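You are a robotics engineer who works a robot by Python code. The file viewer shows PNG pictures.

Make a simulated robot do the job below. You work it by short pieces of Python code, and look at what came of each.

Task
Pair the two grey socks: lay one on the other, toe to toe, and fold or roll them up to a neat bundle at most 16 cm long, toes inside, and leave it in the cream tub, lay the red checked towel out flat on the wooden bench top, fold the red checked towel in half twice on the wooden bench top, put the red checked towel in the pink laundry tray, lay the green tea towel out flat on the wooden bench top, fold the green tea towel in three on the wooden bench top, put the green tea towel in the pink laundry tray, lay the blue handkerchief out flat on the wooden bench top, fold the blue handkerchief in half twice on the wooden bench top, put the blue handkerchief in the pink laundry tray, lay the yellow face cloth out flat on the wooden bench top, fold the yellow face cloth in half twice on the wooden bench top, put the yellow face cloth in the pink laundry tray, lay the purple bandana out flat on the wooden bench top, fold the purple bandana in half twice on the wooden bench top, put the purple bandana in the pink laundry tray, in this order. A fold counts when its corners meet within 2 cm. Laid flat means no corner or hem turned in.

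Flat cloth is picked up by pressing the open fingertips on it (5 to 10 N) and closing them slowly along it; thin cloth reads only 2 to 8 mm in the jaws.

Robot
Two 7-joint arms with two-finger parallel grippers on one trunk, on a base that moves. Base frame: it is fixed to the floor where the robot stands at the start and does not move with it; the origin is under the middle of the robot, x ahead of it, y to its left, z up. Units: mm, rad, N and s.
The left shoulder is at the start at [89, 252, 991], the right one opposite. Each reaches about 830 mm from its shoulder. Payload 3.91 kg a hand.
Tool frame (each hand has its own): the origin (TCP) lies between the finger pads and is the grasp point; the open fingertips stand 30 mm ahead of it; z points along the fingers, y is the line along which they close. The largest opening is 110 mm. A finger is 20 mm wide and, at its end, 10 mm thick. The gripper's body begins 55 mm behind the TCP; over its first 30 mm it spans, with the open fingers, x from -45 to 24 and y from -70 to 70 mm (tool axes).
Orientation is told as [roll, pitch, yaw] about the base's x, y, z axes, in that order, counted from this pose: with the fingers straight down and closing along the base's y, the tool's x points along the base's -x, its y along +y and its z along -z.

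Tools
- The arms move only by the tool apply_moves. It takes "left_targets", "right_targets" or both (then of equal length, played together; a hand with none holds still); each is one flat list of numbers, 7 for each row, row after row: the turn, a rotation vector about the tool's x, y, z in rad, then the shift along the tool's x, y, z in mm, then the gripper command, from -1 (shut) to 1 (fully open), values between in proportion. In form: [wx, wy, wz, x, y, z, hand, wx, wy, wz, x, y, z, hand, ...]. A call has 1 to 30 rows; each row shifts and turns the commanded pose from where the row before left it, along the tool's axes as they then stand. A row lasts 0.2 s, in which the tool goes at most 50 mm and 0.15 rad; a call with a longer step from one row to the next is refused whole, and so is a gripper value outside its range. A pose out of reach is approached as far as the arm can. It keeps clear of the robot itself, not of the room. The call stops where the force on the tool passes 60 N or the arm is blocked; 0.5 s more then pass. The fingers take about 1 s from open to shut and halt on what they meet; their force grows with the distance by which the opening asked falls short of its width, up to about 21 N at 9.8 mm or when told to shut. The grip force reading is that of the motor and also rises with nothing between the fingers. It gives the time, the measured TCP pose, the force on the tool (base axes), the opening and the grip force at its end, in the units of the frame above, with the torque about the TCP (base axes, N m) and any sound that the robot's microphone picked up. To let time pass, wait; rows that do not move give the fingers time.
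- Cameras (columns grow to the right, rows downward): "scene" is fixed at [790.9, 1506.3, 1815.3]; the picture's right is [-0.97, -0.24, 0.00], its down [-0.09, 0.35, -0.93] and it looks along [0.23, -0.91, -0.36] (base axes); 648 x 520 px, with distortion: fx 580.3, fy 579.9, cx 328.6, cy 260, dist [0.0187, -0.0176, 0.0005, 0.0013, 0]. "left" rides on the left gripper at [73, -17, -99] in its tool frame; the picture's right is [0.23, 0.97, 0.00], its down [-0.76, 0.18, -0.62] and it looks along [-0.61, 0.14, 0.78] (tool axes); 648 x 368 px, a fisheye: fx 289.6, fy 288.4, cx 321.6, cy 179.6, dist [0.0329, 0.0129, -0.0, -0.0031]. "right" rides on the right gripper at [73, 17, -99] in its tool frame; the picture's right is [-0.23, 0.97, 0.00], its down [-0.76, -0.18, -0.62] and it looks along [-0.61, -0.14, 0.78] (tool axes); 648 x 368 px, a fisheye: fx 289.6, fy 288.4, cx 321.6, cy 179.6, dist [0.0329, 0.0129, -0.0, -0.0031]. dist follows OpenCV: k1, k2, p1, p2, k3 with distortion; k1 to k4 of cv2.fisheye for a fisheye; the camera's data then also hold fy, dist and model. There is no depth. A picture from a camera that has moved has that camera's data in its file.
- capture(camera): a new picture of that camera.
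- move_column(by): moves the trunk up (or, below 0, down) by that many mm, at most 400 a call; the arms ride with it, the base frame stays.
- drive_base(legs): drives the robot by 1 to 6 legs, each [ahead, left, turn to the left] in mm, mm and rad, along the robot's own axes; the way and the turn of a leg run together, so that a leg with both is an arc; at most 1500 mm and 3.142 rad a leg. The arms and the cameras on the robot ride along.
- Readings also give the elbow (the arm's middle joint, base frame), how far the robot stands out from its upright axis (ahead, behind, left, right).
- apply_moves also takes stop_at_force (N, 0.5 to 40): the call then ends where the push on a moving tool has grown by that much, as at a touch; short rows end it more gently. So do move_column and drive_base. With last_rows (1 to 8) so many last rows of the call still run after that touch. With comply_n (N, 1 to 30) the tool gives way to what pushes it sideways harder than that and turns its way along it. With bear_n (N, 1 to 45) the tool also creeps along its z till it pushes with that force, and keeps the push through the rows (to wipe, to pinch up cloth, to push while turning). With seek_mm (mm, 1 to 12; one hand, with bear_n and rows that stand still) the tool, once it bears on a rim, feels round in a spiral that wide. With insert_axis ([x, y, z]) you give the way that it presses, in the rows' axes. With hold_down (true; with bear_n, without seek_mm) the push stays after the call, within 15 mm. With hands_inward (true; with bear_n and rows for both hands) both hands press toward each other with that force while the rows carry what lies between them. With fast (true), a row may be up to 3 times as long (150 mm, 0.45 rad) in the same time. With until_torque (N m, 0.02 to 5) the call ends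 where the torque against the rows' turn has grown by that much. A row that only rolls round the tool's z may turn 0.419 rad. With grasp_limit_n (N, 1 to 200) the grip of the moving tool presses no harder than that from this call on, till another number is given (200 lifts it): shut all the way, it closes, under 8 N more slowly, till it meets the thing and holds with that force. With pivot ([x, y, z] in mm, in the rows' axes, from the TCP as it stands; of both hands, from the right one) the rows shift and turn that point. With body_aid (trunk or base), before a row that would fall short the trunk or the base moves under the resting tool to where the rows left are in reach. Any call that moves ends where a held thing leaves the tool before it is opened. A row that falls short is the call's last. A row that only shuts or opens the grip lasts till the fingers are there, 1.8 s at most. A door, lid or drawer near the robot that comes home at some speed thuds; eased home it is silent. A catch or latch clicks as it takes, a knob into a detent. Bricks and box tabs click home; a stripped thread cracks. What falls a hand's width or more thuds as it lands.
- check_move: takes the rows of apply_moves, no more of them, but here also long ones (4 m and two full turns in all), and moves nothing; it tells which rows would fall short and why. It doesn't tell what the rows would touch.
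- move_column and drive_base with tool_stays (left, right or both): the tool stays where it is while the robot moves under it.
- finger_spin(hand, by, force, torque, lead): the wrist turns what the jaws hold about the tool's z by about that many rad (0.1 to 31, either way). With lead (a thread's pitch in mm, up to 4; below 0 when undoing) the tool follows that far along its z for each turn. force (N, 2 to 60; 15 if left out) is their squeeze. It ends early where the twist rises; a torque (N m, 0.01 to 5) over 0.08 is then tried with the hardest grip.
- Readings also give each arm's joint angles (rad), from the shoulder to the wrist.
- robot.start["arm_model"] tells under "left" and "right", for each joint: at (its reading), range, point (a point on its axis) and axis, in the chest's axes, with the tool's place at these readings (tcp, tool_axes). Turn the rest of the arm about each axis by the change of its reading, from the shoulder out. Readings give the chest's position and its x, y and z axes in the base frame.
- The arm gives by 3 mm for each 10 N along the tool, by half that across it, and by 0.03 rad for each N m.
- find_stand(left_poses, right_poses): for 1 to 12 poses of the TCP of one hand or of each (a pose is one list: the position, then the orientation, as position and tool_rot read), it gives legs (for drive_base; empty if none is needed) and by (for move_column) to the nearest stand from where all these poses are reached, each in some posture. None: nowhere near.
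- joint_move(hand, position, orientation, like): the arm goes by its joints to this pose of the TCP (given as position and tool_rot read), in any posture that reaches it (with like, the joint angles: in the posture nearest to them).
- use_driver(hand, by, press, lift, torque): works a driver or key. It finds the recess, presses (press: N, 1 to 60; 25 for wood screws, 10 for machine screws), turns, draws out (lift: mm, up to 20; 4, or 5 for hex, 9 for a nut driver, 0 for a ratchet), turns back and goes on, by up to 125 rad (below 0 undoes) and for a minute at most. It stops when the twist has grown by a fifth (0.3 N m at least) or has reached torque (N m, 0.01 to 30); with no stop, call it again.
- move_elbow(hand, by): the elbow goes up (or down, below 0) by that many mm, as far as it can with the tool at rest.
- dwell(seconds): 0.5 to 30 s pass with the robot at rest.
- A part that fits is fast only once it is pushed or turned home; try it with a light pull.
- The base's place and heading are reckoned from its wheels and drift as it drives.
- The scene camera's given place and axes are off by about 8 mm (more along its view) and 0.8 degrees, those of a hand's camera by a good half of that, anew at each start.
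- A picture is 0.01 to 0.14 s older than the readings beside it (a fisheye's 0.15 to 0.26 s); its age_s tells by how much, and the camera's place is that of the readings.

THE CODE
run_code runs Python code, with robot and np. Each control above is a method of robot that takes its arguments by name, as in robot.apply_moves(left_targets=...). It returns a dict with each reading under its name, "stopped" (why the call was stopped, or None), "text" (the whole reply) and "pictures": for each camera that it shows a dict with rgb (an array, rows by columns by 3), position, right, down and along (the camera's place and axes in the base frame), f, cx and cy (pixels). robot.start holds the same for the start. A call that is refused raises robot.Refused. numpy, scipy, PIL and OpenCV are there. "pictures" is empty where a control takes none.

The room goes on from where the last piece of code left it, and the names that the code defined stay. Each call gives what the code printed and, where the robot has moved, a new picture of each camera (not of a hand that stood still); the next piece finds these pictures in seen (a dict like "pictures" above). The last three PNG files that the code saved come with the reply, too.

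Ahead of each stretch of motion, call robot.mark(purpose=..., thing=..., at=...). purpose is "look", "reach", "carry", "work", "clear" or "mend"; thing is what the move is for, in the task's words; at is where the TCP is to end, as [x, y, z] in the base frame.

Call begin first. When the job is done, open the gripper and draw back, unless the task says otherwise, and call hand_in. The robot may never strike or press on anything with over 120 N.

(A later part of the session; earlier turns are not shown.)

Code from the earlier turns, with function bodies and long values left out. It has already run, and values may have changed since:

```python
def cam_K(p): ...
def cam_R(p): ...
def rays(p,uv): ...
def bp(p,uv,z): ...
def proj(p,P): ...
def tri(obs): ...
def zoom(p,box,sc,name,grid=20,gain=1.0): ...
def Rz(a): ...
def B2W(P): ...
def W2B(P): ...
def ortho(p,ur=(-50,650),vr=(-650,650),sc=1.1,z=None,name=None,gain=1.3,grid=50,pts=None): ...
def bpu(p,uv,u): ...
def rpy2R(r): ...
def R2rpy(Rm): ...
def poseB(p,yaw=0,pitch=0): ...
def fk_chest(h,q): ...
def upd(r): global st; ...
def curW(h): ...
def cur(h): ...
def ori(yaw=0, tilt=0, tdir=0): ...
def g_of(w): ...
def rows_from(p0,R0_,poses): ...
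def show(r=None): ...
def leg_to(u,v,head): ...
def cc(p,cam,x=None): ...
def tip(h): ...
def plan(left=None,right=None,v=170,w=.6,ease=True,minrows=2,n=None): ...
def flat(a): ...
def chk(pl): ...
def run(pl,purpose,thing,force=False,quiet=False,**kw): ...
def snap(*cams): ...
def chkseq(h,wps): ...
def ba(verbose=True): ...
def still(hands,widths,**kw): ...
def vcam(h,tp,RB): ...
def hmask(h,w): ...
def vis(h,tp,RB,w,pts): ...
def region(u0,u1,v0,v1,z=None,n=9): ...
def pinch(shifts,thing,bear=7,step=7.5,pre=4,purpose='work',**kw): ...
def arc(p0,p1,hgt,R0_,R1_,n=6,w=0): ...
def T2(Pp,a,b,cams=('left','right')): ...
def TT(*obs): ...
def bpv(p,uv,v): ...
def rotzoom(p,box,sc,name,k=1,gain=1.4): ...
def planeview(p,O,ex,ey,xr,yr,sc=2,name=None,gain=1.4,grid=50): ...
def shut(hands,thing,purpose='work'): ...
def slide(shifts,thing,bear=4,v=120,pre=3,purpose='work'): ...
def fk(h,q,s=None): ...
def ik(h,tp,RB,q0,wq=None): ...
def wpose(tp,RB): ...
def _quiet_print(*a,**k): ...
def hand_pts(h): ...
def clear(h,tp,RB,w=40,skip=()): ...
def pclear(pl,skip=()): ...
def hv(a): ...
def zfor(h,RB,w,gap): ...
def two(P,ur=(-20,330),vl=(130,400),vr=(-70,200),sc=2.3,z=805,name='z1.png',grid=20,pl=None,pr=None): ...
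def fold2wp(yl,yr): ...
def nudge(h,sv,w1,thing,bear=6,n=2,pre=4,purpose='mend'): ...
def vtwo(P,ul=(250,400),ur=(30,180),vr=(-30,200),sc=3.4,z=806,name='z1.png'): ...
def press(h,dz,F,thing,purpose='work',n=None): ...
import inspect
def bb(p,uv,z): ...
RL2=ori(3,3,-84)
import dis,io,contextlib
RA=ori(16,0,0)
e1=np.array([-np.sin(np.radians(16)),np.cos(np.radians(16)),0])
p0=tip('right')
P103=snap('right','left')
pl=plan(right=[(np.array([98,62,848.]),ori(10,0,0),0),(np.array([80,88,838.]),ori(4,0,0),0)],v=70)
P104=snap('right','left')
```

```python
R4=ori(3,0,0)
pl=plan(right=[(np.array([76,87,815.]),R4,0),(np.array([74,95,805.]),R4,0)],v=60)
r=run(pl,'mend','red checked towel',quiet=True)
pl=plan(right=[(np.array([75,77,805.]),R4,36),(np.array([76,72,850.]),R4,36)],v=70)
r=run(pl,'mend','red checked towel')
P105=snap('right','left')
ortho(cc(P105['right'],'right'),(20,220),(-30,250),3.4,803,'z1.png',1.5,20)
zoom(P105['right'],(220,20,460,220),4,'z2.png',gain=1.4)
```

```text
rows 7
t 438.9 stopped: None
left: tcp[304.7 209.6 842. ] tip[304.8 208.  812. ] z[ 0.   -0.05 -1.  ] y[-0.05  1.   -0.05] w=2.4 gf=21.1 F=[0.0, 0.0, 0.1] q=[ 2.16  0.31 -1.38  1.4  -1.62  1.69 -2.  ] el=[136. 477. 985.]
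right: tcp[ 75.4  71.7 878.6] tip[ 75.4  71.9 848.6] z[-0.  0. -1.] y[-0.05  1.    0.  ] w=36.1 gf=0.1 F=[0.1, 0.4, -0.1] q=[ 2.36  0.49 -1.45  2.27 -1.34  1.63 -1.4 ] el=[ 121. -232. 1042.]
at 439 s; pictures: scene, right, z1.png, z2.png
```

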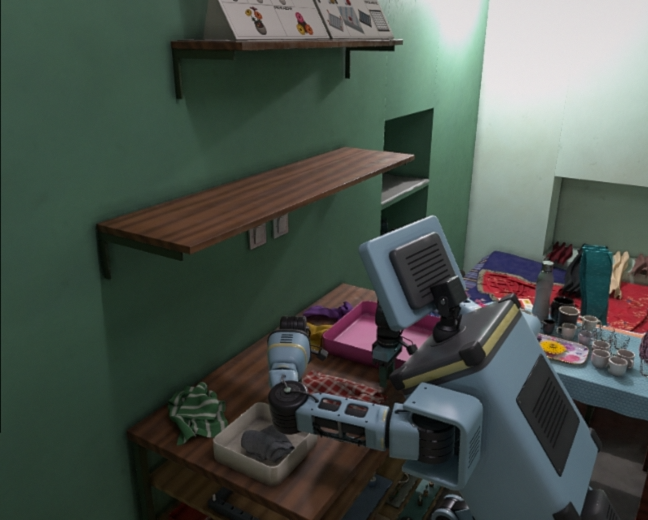

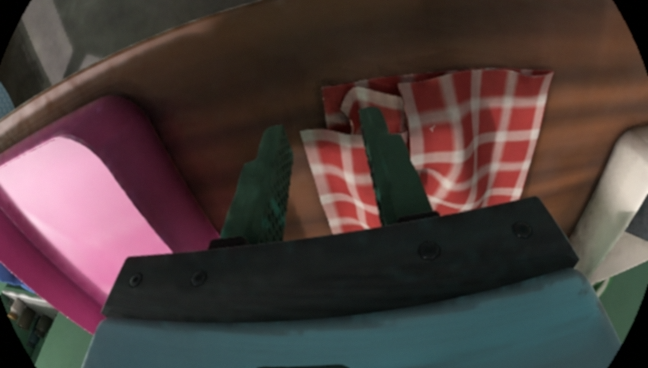

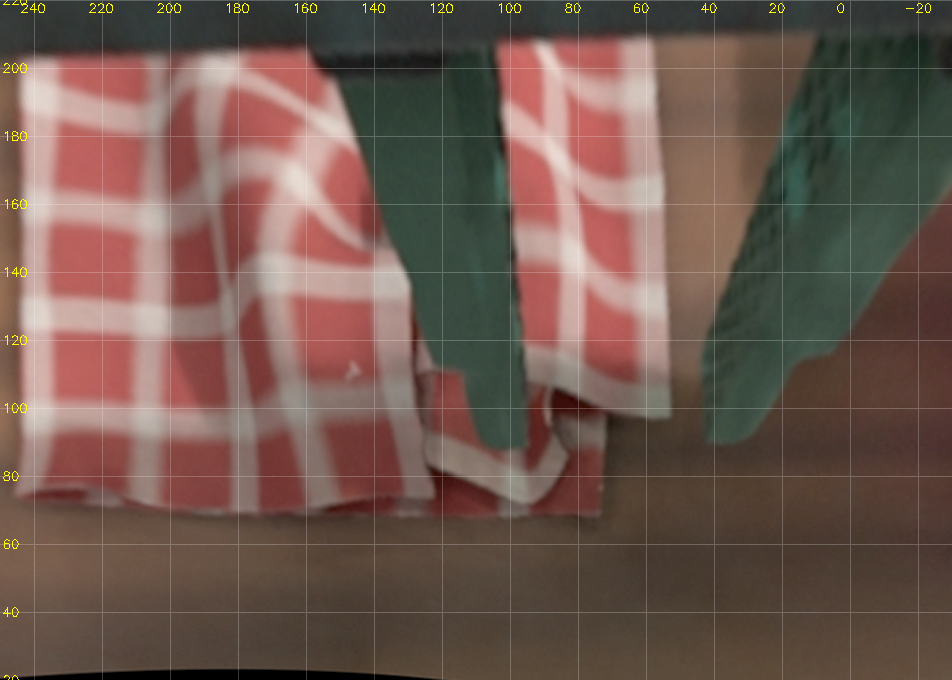

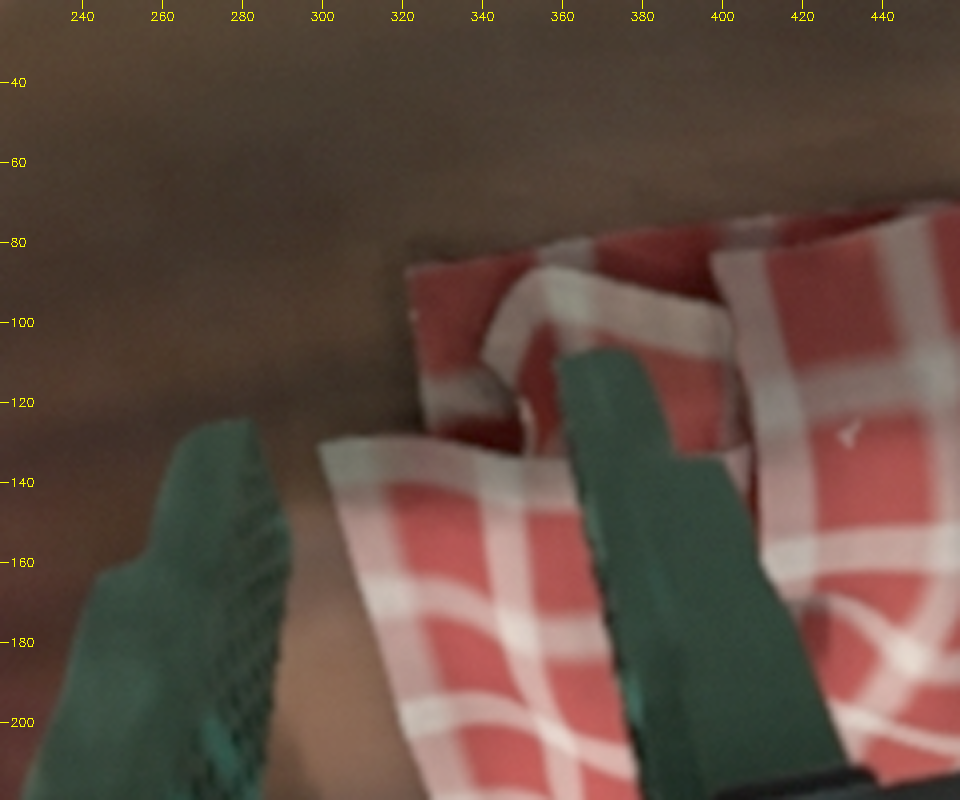

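```python
RB=ori(-88,0,0)
pl=plan(right=[(np.array([100,62,850.]),ori(-60,0,0),38),(np.array([114,59,828.]),RB,38)],v=120,w=.9)
print(pclear(pl))
r=run(pl,'mend','red checked towel')
P106=snap('right','left')
ortho(cc(P106['right'],'right'),(20,240),(0,250),3.6,804,'z1.png',1.5,20)
zoom(P106['right'],(200,0,460,220),3.6,'z2.png',gain=1.4)
```

```text
right {'ftip': 27.0} reach 326 348
None
rows 13
t 441.9 stopped: None
left: tcp[304.8 209.7 842.1] tip[304.9 208.1 812.1] z[ 0.   -0.05 -1.  ] y[-0.05  1.   -0.05] w=2.4 gf=21.2 F=[0.3, -0.5, -0.1] q=[ 2.16  0.31 -1.38  1.41 -1.62  1.69 -2.  ] el=[136. 473. 984.]
right: tcp[115.1  59.2 858.1] tip[115.1  59.2 828.1] z[ 0. -0. -1.] y[1.   0.04 0.  ] w=37.0 gf=0.1 F=[-0.3, -0.5, -0.7] q=[ 2.43  0.55 -1.6   2.19 -1.37  1.53  0.03] el=[ 106. -248. 1055.]
at 442 s; pictures: scene, right, z1.png, z2.png
```

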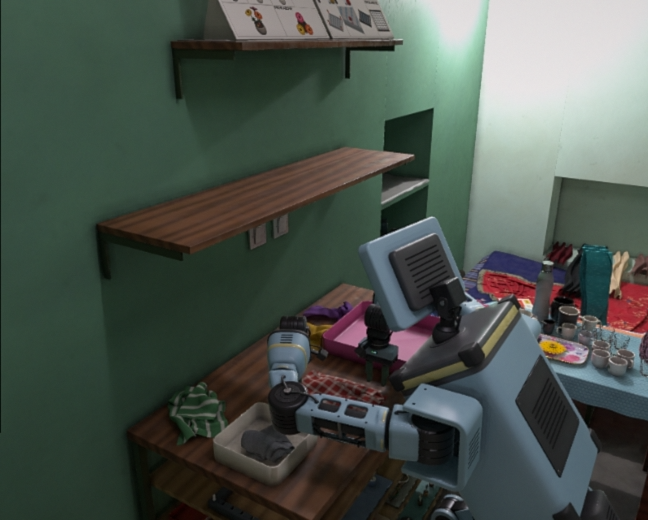

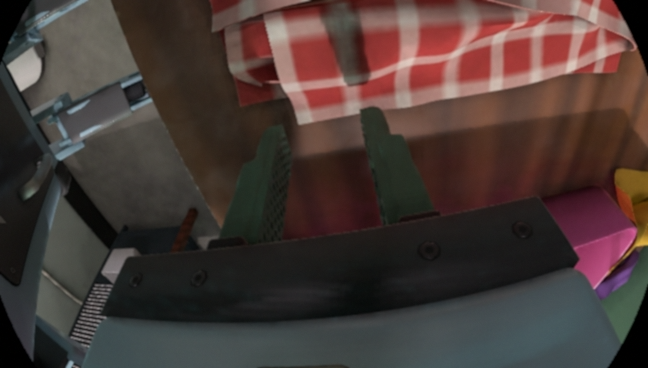

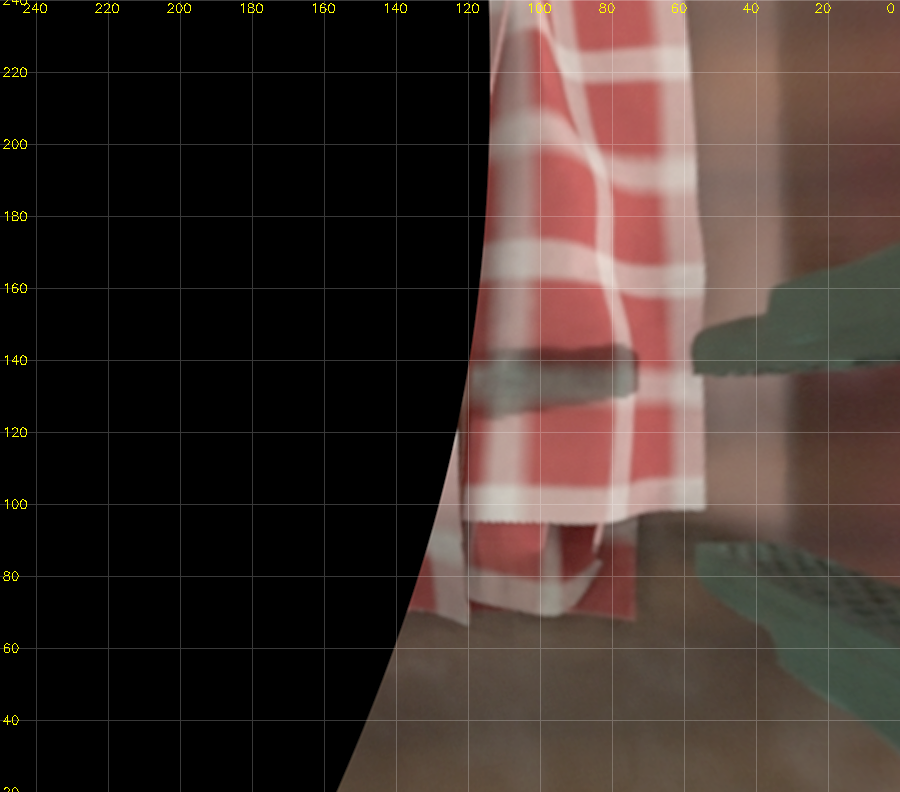

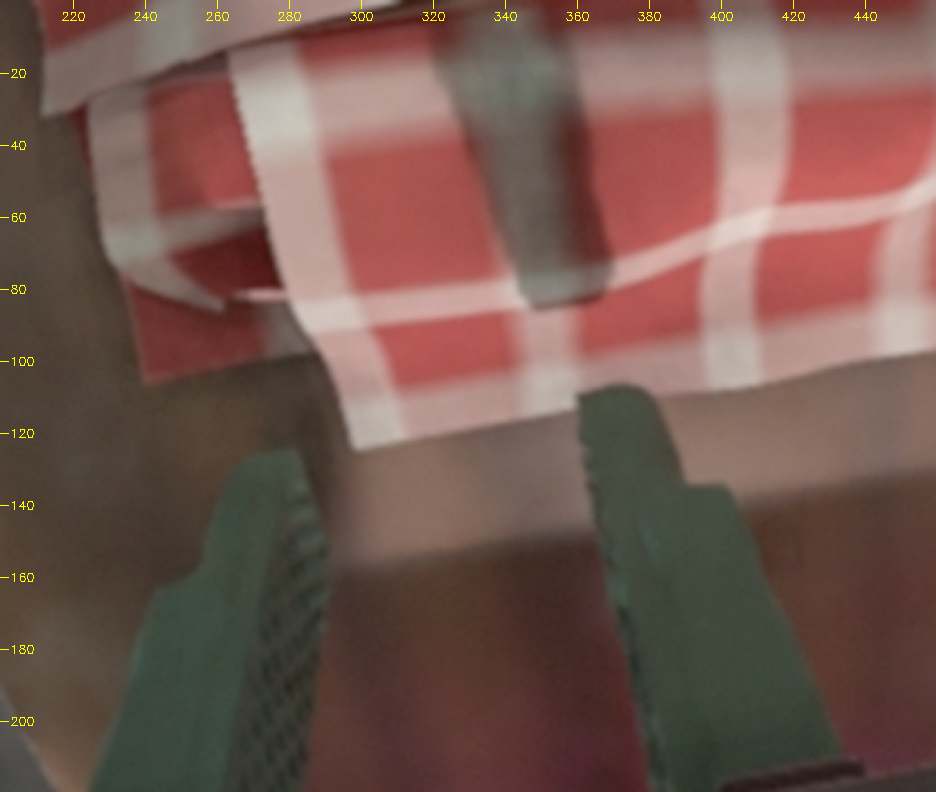

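```python
RB=ori(-88,0,0); eu=np.array([np.cos(np.radians(2)),np.sin(np.radians(2)),0])
pl=plan(right=[(np.array([114.5,59,806.]),RB,38)],v=100)
r=run(pl,'mend','red checked towel',quiet=True)
pinch({'right':eu*19},'red checked towel',purpose='mend')
p0=tip('right')
pl=plan(right=[(p0+[-6,2,22],RB,0),(np.array([104,80,824.]),RB,0)],v=60)
r=run(pl,'mend','red checked towel')
P107=snap('right','left')
ortho(cc(P107['right'],'right'),(20,240),(0,200),3.6,804,'z1.png',1.5,20)
zoom(P107['right'],(200,0,460,220),3.6,'z2.png',gain=1.4)
ortho(cc(P107['left'],'left'),(230,420),(-30,250),3.4,805,'z3.png',1.3,20)
```

```text
t 445.3 stopped: None
left: tcp[304.4 209.7 842.3] tip[304.5 208.2 812.3] z[ 0.   -0.05 -1.  ] y[-0.05  1.   -0.05] w=2.4 gf=20.7 F=[0.2, -0.1, 0.1] q=[ 2.16  0.31 -1.38  1.41 -1.62  1.69 -2.  ] el=[136. 475. 982.]
right: tcp[131.4  58.6 831.8] tip[131.5  58.8 801.8] z[ 0.    0.01 -1.  ] y[1.   0.04 0.  ] w=2.5 gf=17.2 F=[-2.3, 0.6, 7.4] q=[ 2.38  0.54 -1.65  2.14 -1.44  1.49 -0.02] el=[ 110. -249. 1040.]
rows 6
t 446.8 stopped: None
left: tcp[304.7 209.6 842.2] tip[304.8 208.  812.2] z[ 0.   -0.05 -1.  ] y[-0.05  1.   -0.05] w=2.4 gf=21.3 F=[-0.1, -0.2, -0.1] q=[ 2.16  0.31 -1.38  1.41 -1.62  1.69 -2.  ] el=[136. 475. 982.]
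right: tcp[104.8  83.2 852.7] tip[104.7  83.2 822.7] z[-0.  0. -1.] y[ 1.    0.03 -0.  ] w=2.5 gf=16.8 F=[0.0, 0.3, -0.2] q=[ 2.41  0.47 -1.61  2.18 -1.38  1.52  0.1 ] el=[ 115. -226. 1052.]
at 447 s; pictures: scene, right, z1.png, z2.png, z3.png
```

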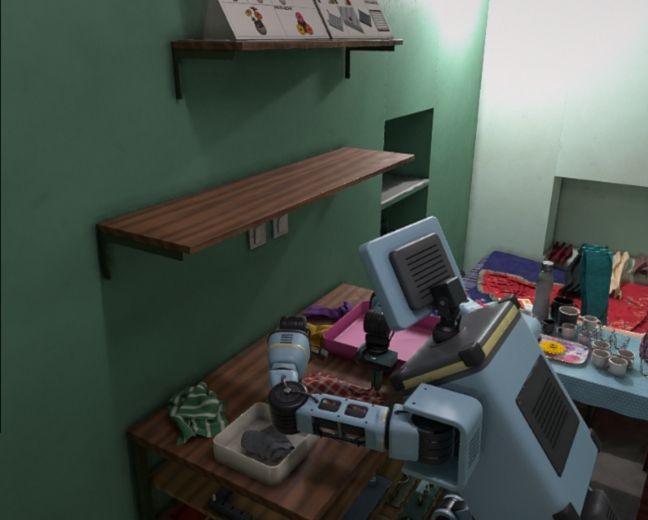

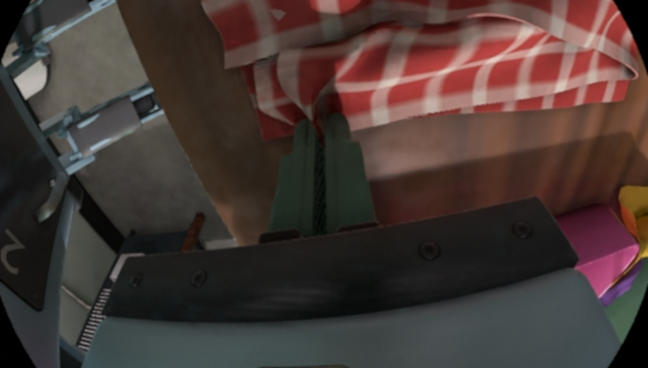

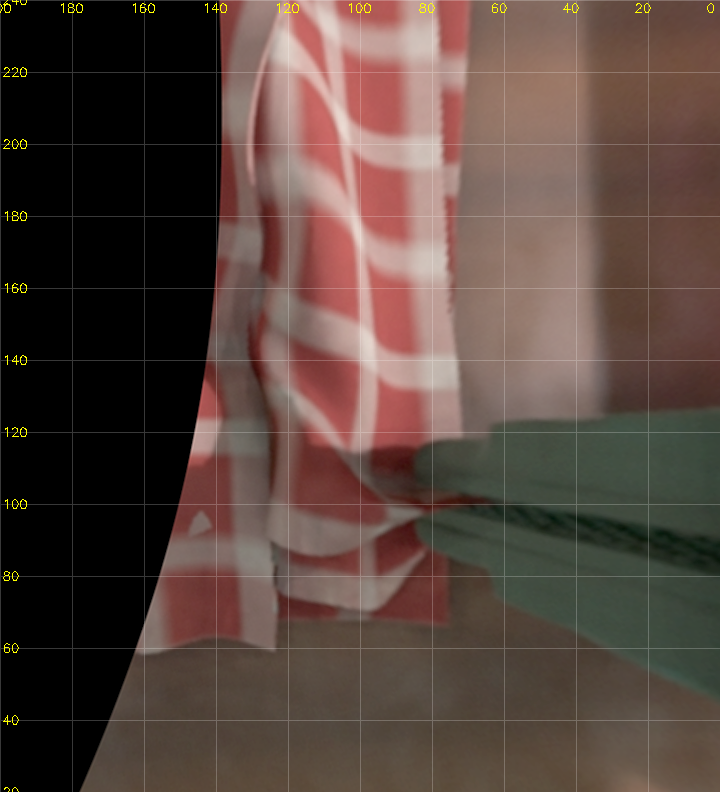

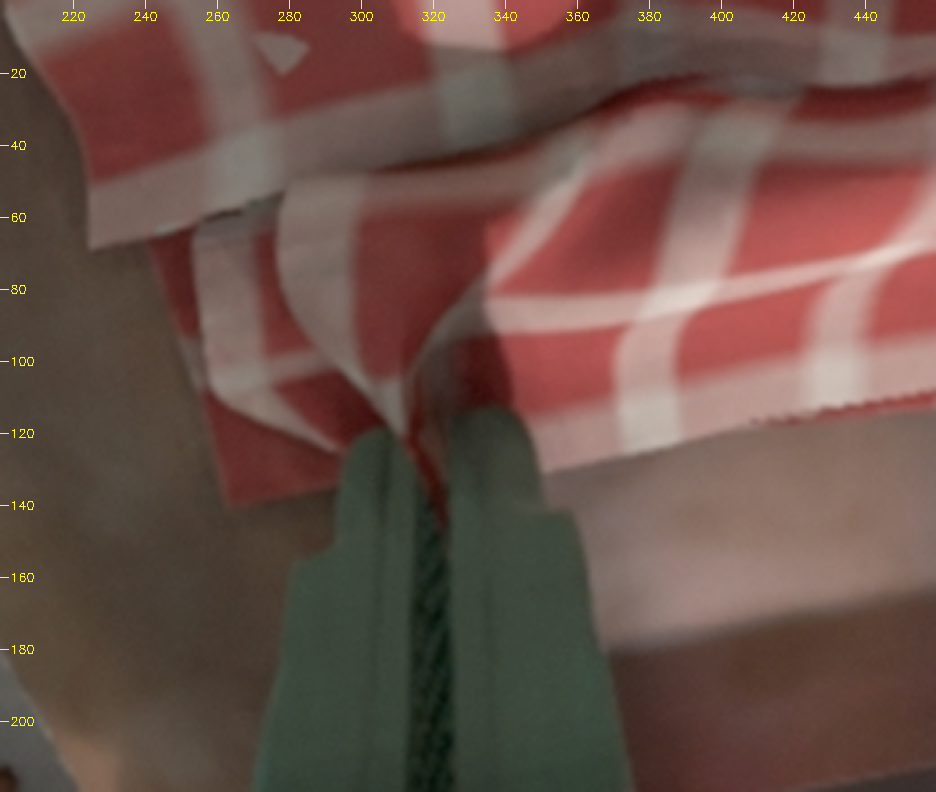

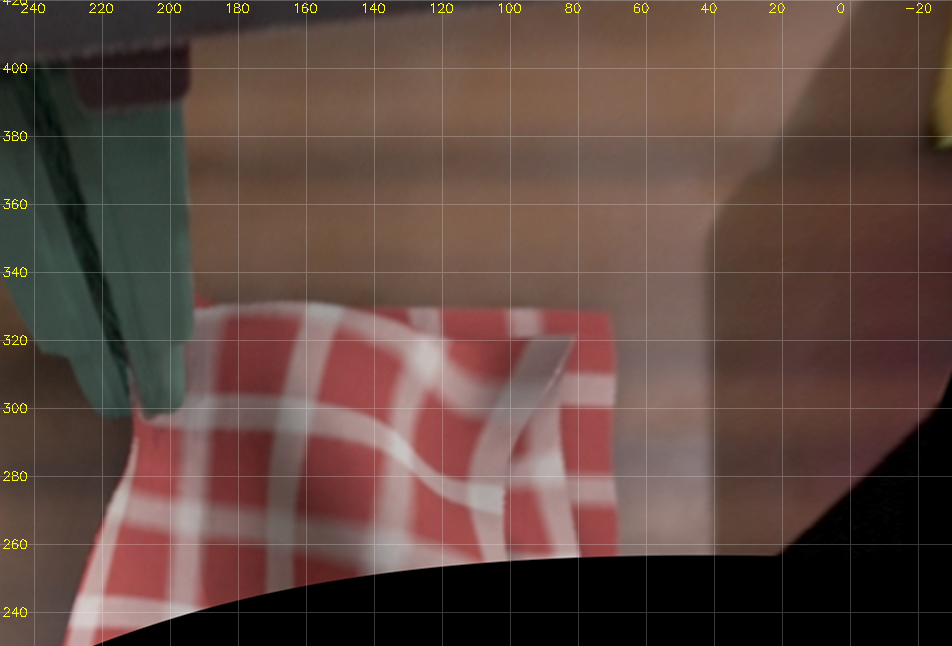

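```python
pl=plan(right=[(np.array([102,82,809.]),RB,0),(np.array([85,81,810.]),RB,34)],v=60)
r=run(pl,'mend','red checked towel',quiet=True)
RC=ori(0,0,0)
pl=plan(right=[(np.array([83,84,846.]),ori(-80,0,0),34),(np.array([60,135,846.]),RC,40)],v=120,w=.9)
r=run(pl,'mend','red checked towel')
P108=snap('right','left')
ortho(cc(P108['right'],'right'),(30,200),(30,270),4,804,'z1.png',1.5,20)
zoom(P108['right'],(200,20,460,220),3.6,'z2.png',gain=1.5)
ortho(cc(P108['left'],'left'),(230,420),(-30,250),3.4,805,'z3.png',1.3,20)
```

```text
rows 14
t 451.9 stopped: None
left: tcp[304.7 209.6 842.1] tip[304.8 208.  812.1] z[ 0.   -0.05 -1.  ] y[-0.05  1.   -0.05] w=2.4 gf=21.1 F=[-0.2, 0.9, 0.2] q=[ 2.16  0.31 -1.38  1.41 -1.62  1.69 -2.  ] el=[137. 473. 981.]
right: tcp[ 61.8 135.4 875.8] tip[ 61.9 135.3 845.8] z[ 0. -0. -1.] y[-0.  1. -0.] w=39.9 gf=0.1 F=[-0.1, -0.9, -0.3] q=[ 2.37  0.27 -1.46  2.17 -1.35  1.62 -1.23] el=[ 136. -163. 1045.]
at 452 s; pictures: scene, right, z1.png, z2.png, z3.png
```

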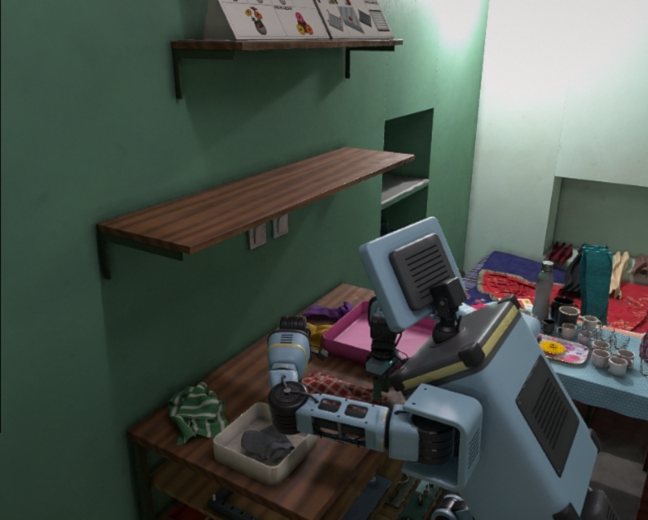

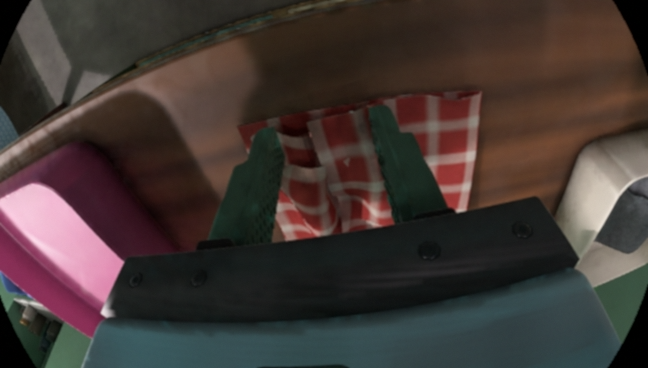

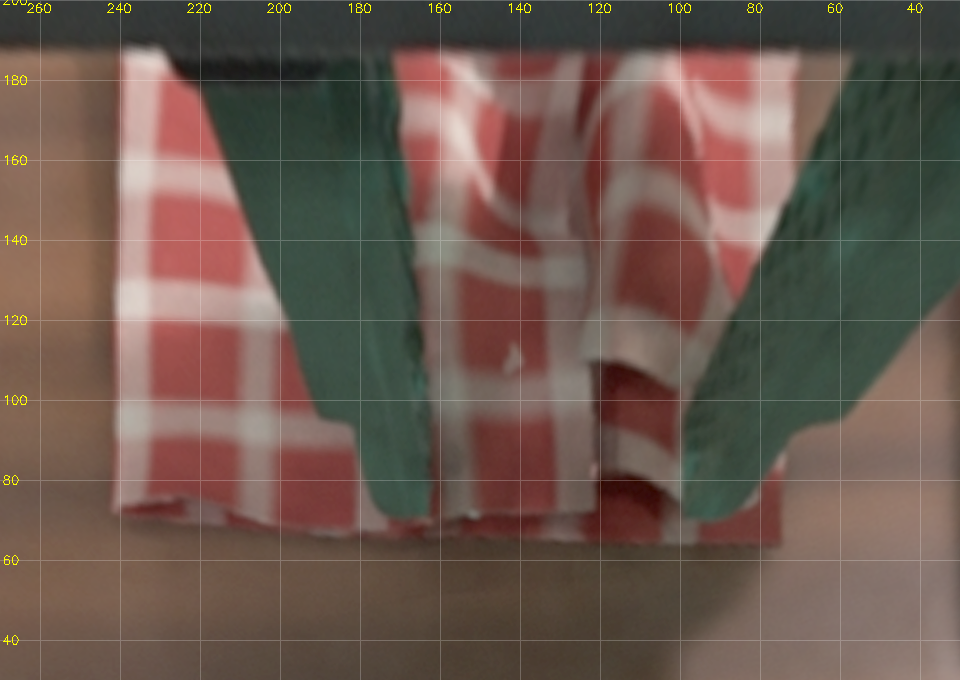

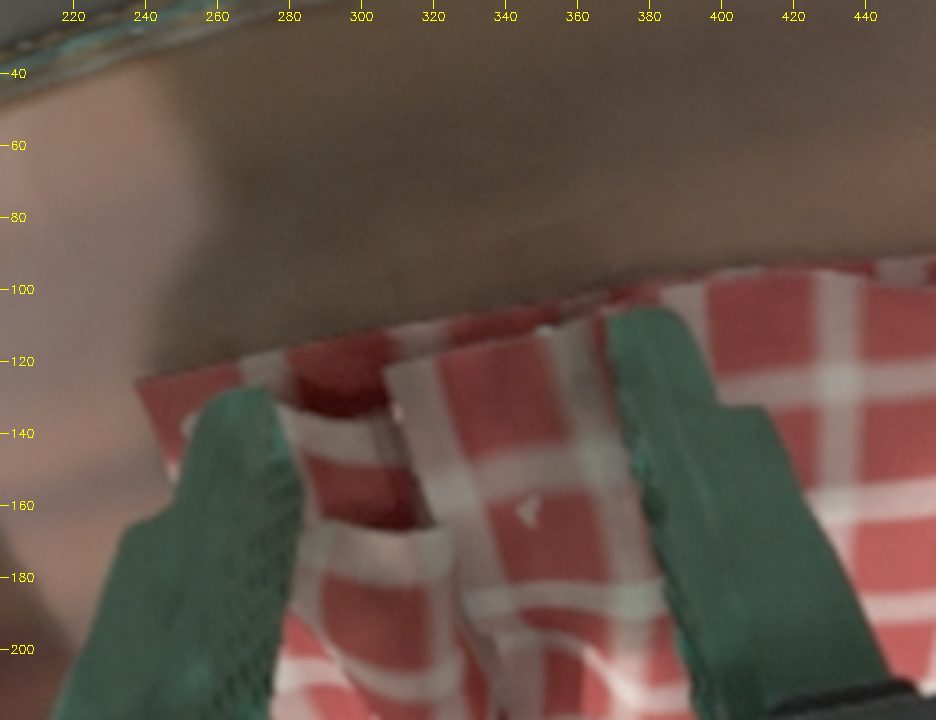

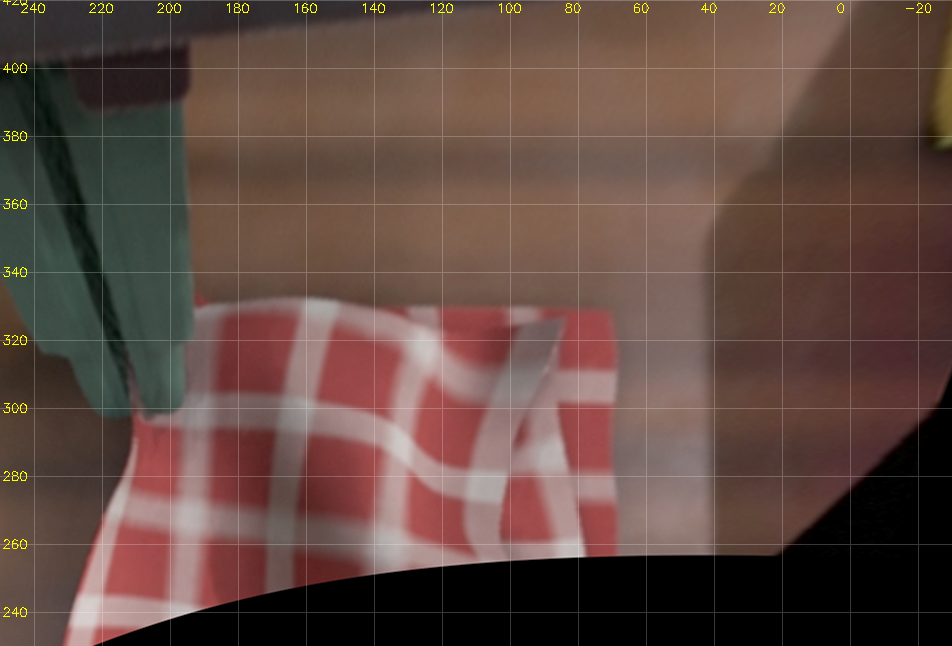

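```python
RC=ori(-11,2.5,-101); ec=hv(79)
print(ec)
pl=plan(right=[(np.array([67.5,136.5,808.]),RC,40)],v=100)
r=run(pl,'mend','red checked towel',quiet=True)
pinch({'right':ec*20},'red checked towel',bear=3.5,purpose='mend')
p0=tip('right')
pl=plan(right=[(p0+[-3,-8,18],RC,0)],v=60)
r=run(pl,'mend','red checked towel')
P109=snap('right','left')
ortho(cc(P109['right'],'right'),(30,200),(30,270),4,804,'z1.png',1.5,20)
zoom(P109['right'],(200,20,460,220),3.6,'z2.png',gain=1.5)
```

```text
[0.190809   0.98162718 0.        ]
t 455.4 stopped: None
left: tcp[304.6 209.6 842.2] tip[304.7 208.  812.2] z[ 0.   -0.05 -1.  ] y[-0.05  1.   -0.05] w=2.4 gf=20.9 F=[-0.5, -0.7, 0.0] q=[ 2.16  0.31 -1.38  1.41 -1.62  1.69 -2.  ] el=[137. 473. 981.]
right: tcp[ 70.6 156.9 833.1] tip[ 70.2 155.6 803.1] z[-0.01 -0.05 -1.  ] y[ 0.19  0.98 -0.05] w=1.9 gf=12.1 F=[-0.9, -1.1, 3.2] q=[ 2.31  0.19 -1.55  2.09 -1.44  1.59 -1.05] el=[ 143. -134. 1025.]
rows 4
t 456.5 stopped: None
left: tcp[304.8 209.8 842.2] tip[304.9 208.2 812.2] z[ 0.   -0.05 -1.  ] y[-0.05  1.   -0.05] w=2.4 gf=21.0 F=[-0.1, -0.2, -0.2] q=[ 2.16  0.31 -1.38  1.41 -1.62  1.69 -2.  ] el=[137. 473. 981.]
right: tcp[ 68.2 150.  850.5] tip[ 67.9 148.8 820.5] z[-0.01 -0.04 -1.  ] y[ 0.19  0.98 -0.04] w=1.9 gf=12.0 F=[-0.4, 0.3, -0.3] q=[ 2.33  0.22 -1.52  2.11 -1.4   1.61 -1.05] el=[ 140. -145. 1034.]
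at 457 s; pictures: scene, right, z1.png, z2.png
```

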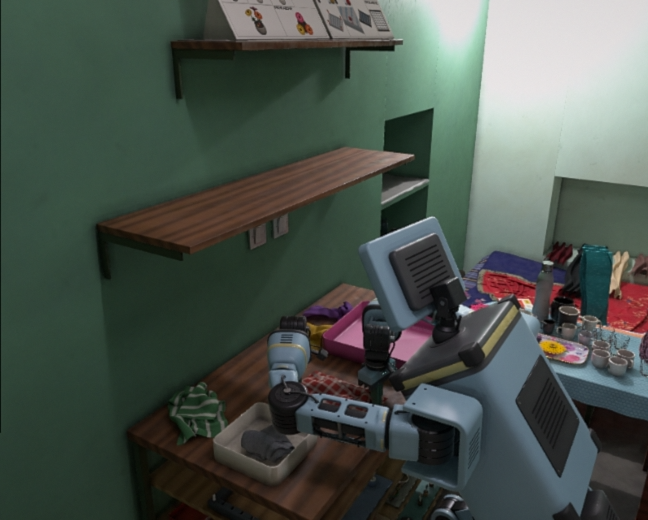

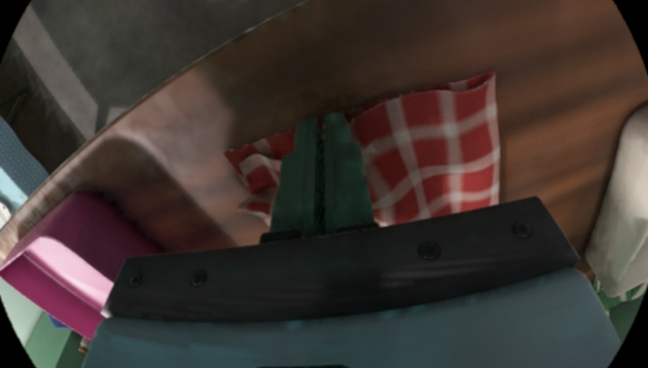

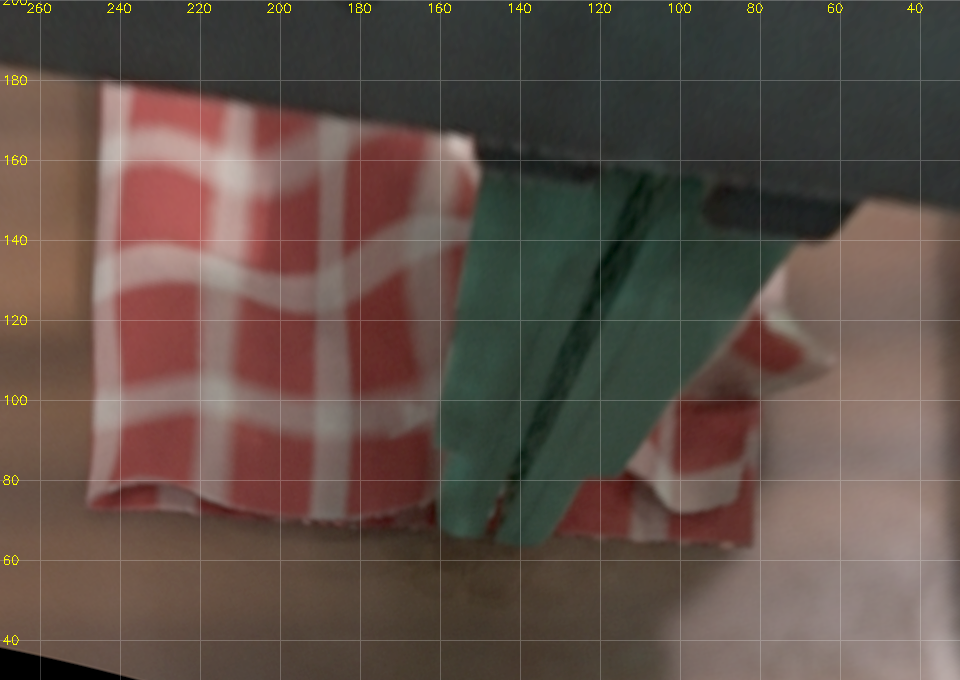

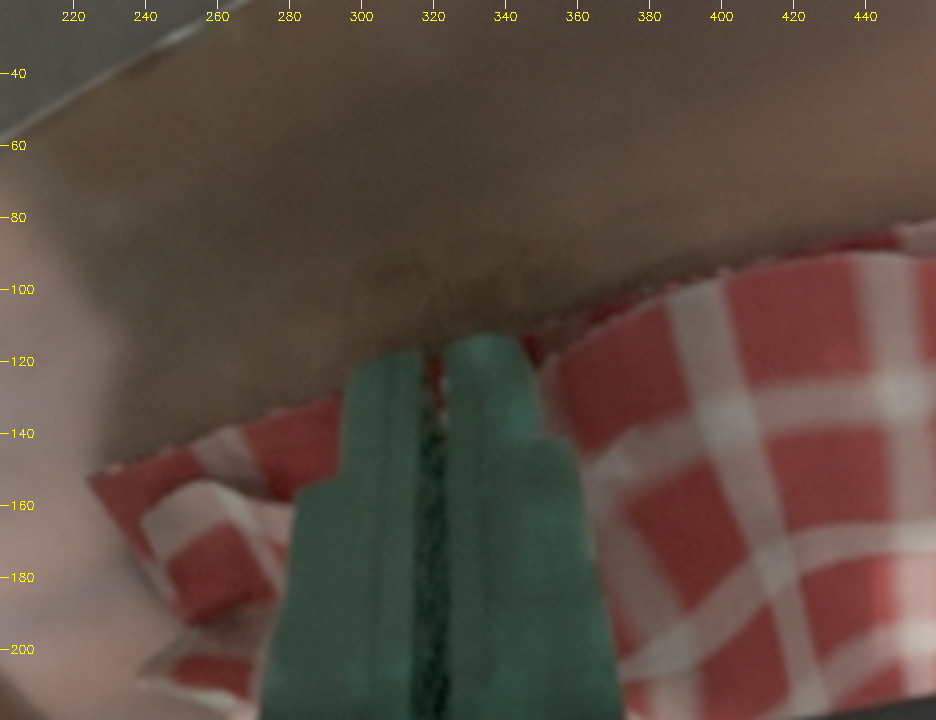

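```python
RC2=ori(0,2.5,-90)
pl=plan(right=[(np.array([74,140,858.]),RC,0),(np.array([78,108,838.]),RC2,0),(np.array([68,104,818.]),RC2,0)],v=70)
r=run(pl,'mend','red checked towel')
P110=snap('right','left')
ortho(cc(P110['right'],'right'),(30,200),(30,270),4,804,'z1.png',1.5,20)
zoom(P110['right'],(200,20,460,220),3.6,'z2.png',gain=1.5)
ortho(cc(P110['left'],'left'),(230,420),(-30,250),3.4,805,'z3.png',1.3,20)
```

```text
rows 9
t 458.8 stopped: None
left: tcp[304.8 209.7 842.2] tip[304.9 208.1 812.2] z[ 0.   -0.05 -1.  ] y[-0.05  1.   -0.05] w=2.4 gf=21.0 F=[-0.5, 0.5, 0.5] q=[ 2.17  0.31 -1.38  1.41 -1.61  1.7  -2.  ] el=[137. 473. 981.]
right: tcp[ 67.1 102.8 846.8] tip[ 67.2 101.5 816.8] z[ 0.   -0.05 -1.  ] y[ 0.    1.   -0.05] w=1.9 gf=12.5 F=[-0.1, -0.6, 0.0] q=[ 2.31  0.36 -1.5   2.23 -1.41  1.64 -1.26] el=[ 133. -190. 1027.]
at 459 s; pictures: scene, right, z1.png, z2.png, z3.png
```

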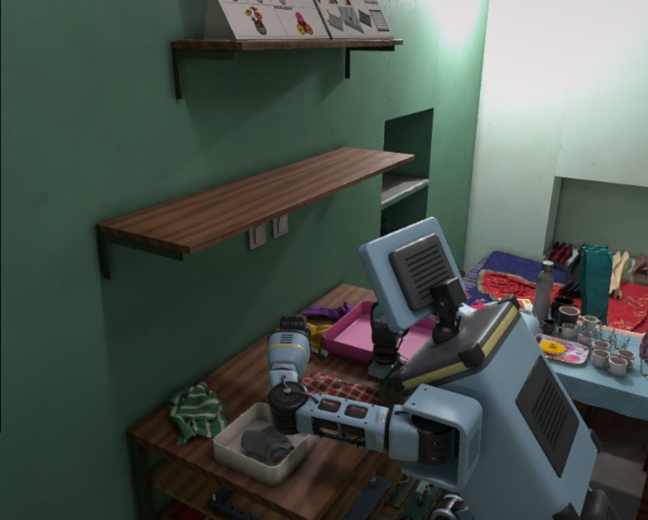

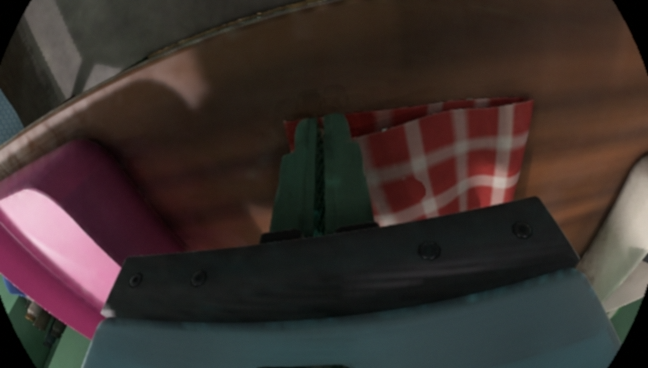

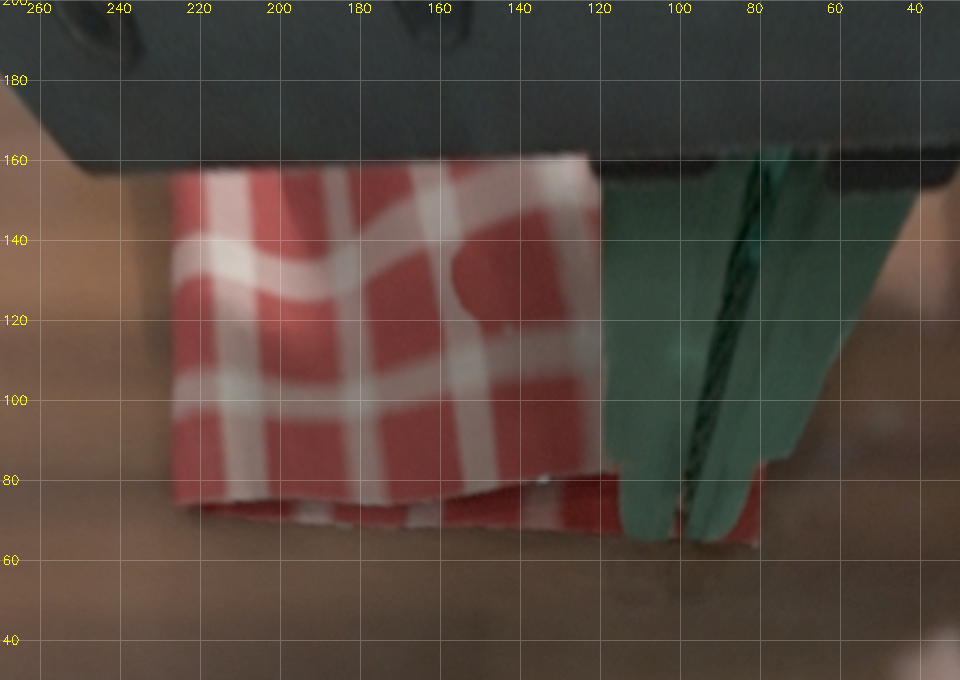

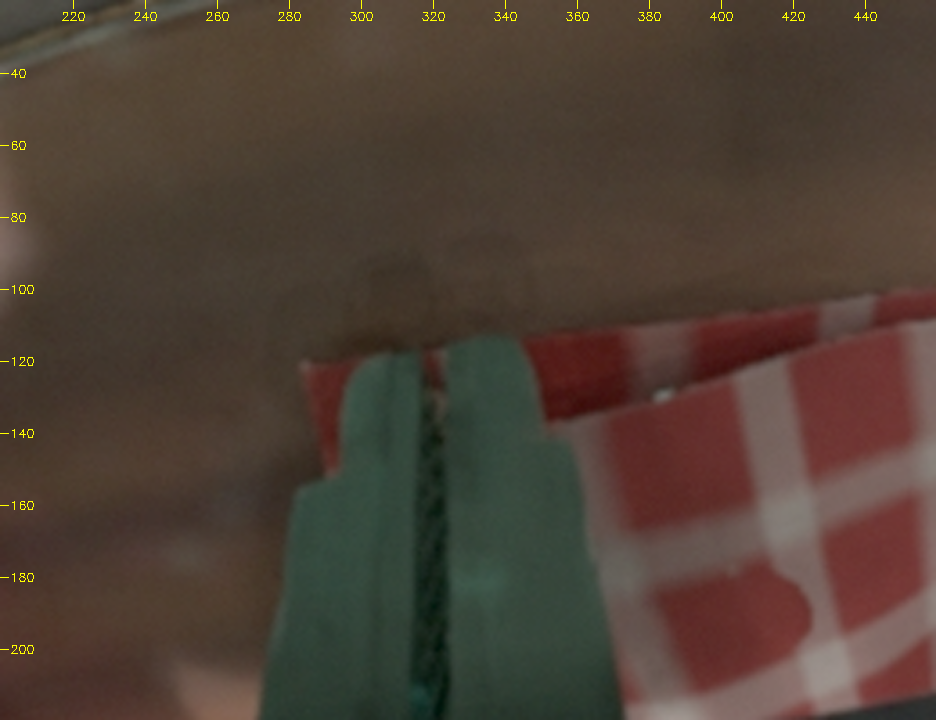

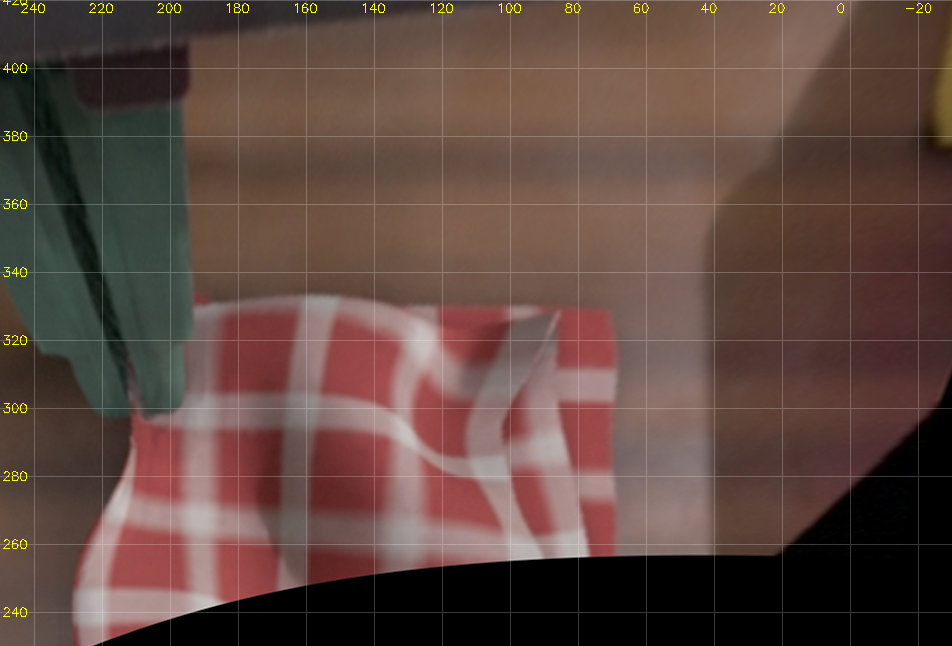

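```python
pl=plan(right=[(np.array([63,92,809.]),RC2,0),(np.array([63,77,810.]),RC2,30)],v=50)
r=run(pl,'mend','red checked towel',quiet=True)
pl=plan(right=[(np.array([64,74,846.]),RC2,30),(np.array([95,95,868.]),ori(-30,0,0),50)],v=120,w=.8)
r=run(pl,'mend','red checked towel')
P111=snap('right','left')
ortho(cc(P111['right'],'right'),(30,200),(30,270),4,804,'z1.png',1.5,20)
zoom(P111['right'],(200,0,460,200),3.6,'z2.png',gain=1.5)
```

```text
rows 8
t 462.4 stopped: None
left: tcp[304.7 209.5 842.1] tip[304.8 208.  812.1] z[ 0.   -0.05 -1.  ] y[-0.05  1.   -0.05] w=2.4 gf=21.1 F=[-1.1, 0.1, -0.2] q=[ 2.17  0.31 -1.38  1.41 -1.61  1.7  -2.  ] el=[138. 475. 981.]
right: tcp[ 93.6  94.3 897.7] tip[ 93.7  94.4 867.7] z[ 0.  0. -1.] y[0.5  0.87 0.  ] w=49.8 gf=0.3 F=[-0.6, -0.1, 0.7] q=[ 2.42  0.42 -1.44  2.15 -1.29  1.64 -0.87] el=[ 120. -210. 1058.]
at 462 s; pictures: scene, right, z1.png, z2.png
```

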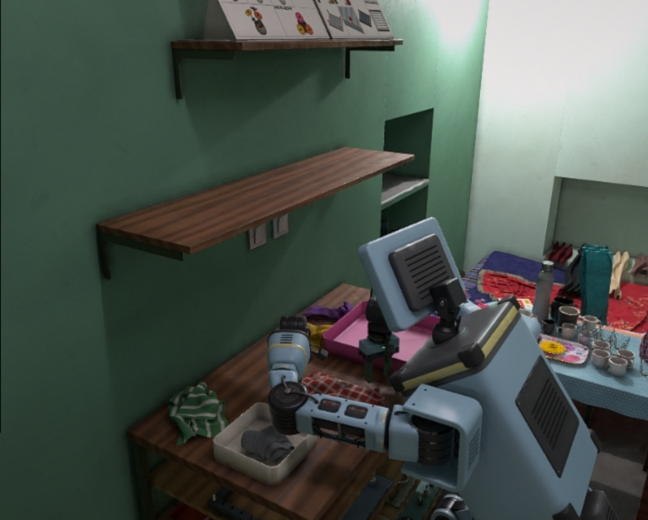

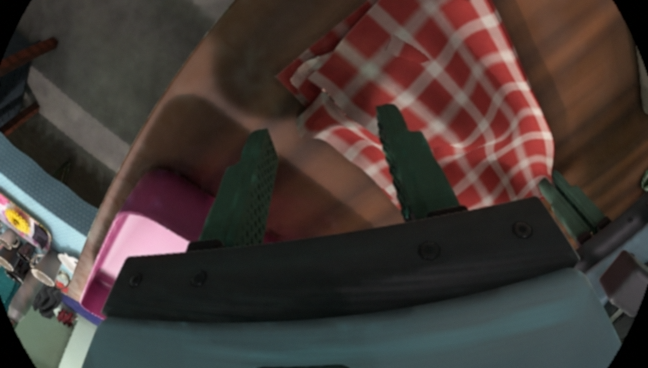

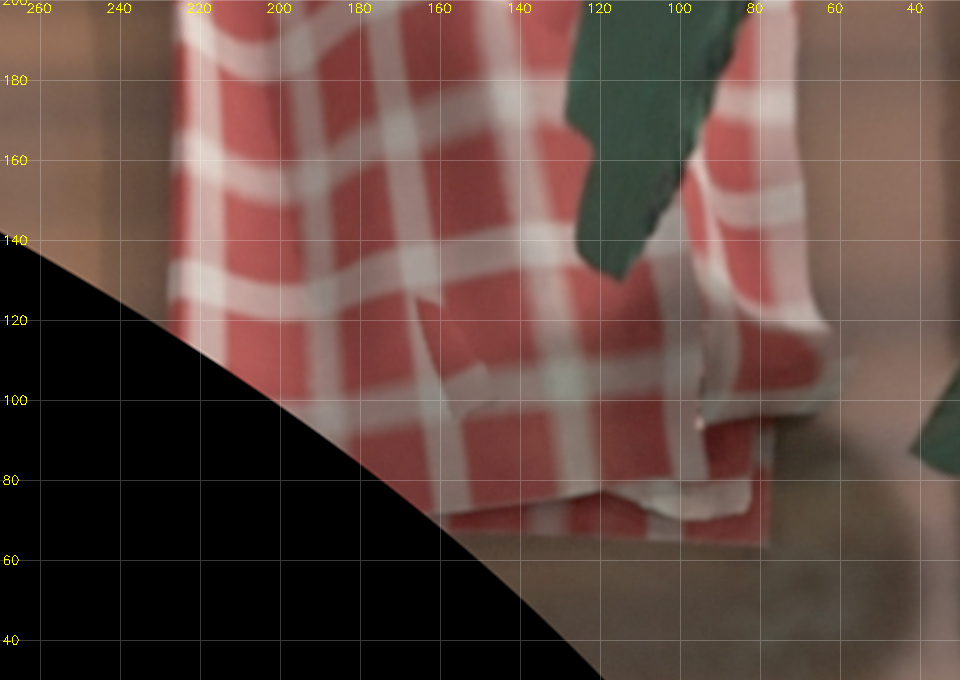

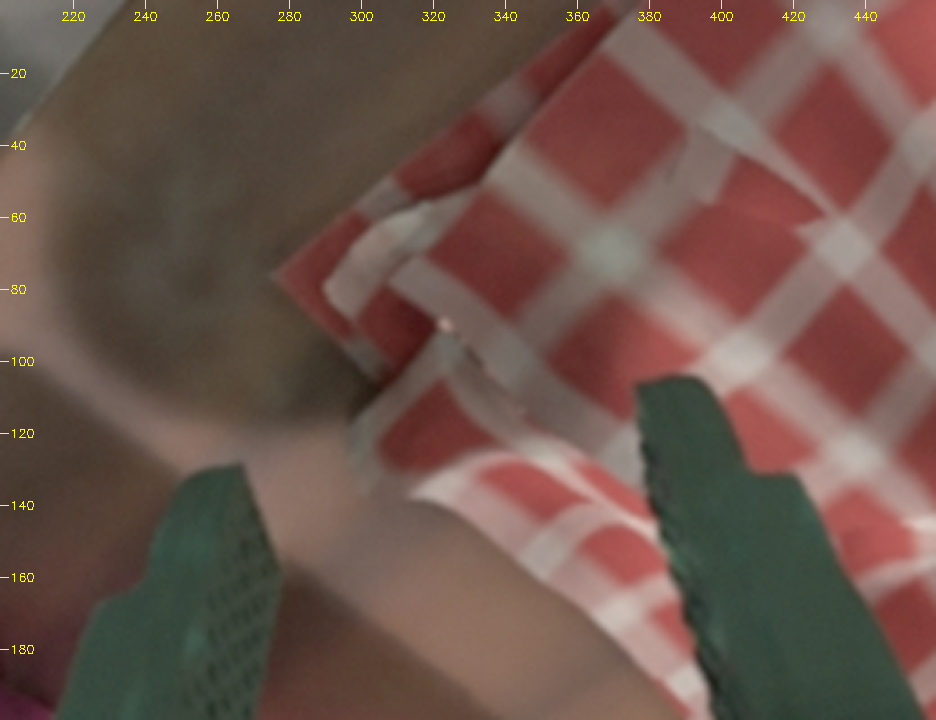

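```python
pl=plan(left=[(np.array([305,213,812.]),RL2,16)],n=2)
r=run(pl,'mend','red checked towel',quiet=True)
RL3=ori(0,12,-90)
pl=plan(left=[(np.array([306,212,848.]),RL2,26),(np.array([312,100,870.]),RL3,50)],v=160)
print(pclear(pl))
r=run(pl,'mend','red checked towel')
P112=snap('right','left')
ortho(cc(P112['right'],'right'),(30,330),(30,270),3,804,'z1.png',1.5,20)
ortho(cc(P112['left'],'left'),(220,420),(30,270),4,804,'z3.png',1.3,20)
```

```text
left {'ftip': 19.7} reach 525 570
None
rows 7
t 465.3 stopped: None
left: tcp[313.6 105.4 899.9] tip[313.6  99.2 870.6] z[ 0.   -0.21 -0.98] y[-0.    0.98 -0.21] w=49.8 gf=0.1 F=[0.4, 0.8, 0.1] q=[ 2.24  0.05 -1.29  1.13 -1.56  1.65 -2.05] el=[ 147.  391. 1009.]
right: tcp[ 93.5  94.5 897.7] tip[ 93.4  94.7 867.7] z[-0.  0. -1.] y[0.5  0.87 0.  ] w=49.8 gf=0.1 F=[0.7, -0.2, 0.2] q=[ 2.42  0.42 -1.44  2.15 -1.29  1.64 -0.87] el=[ 120. -210. 1058.]
at 465 s; pictures: scene, left, z1.png, z3.png
```

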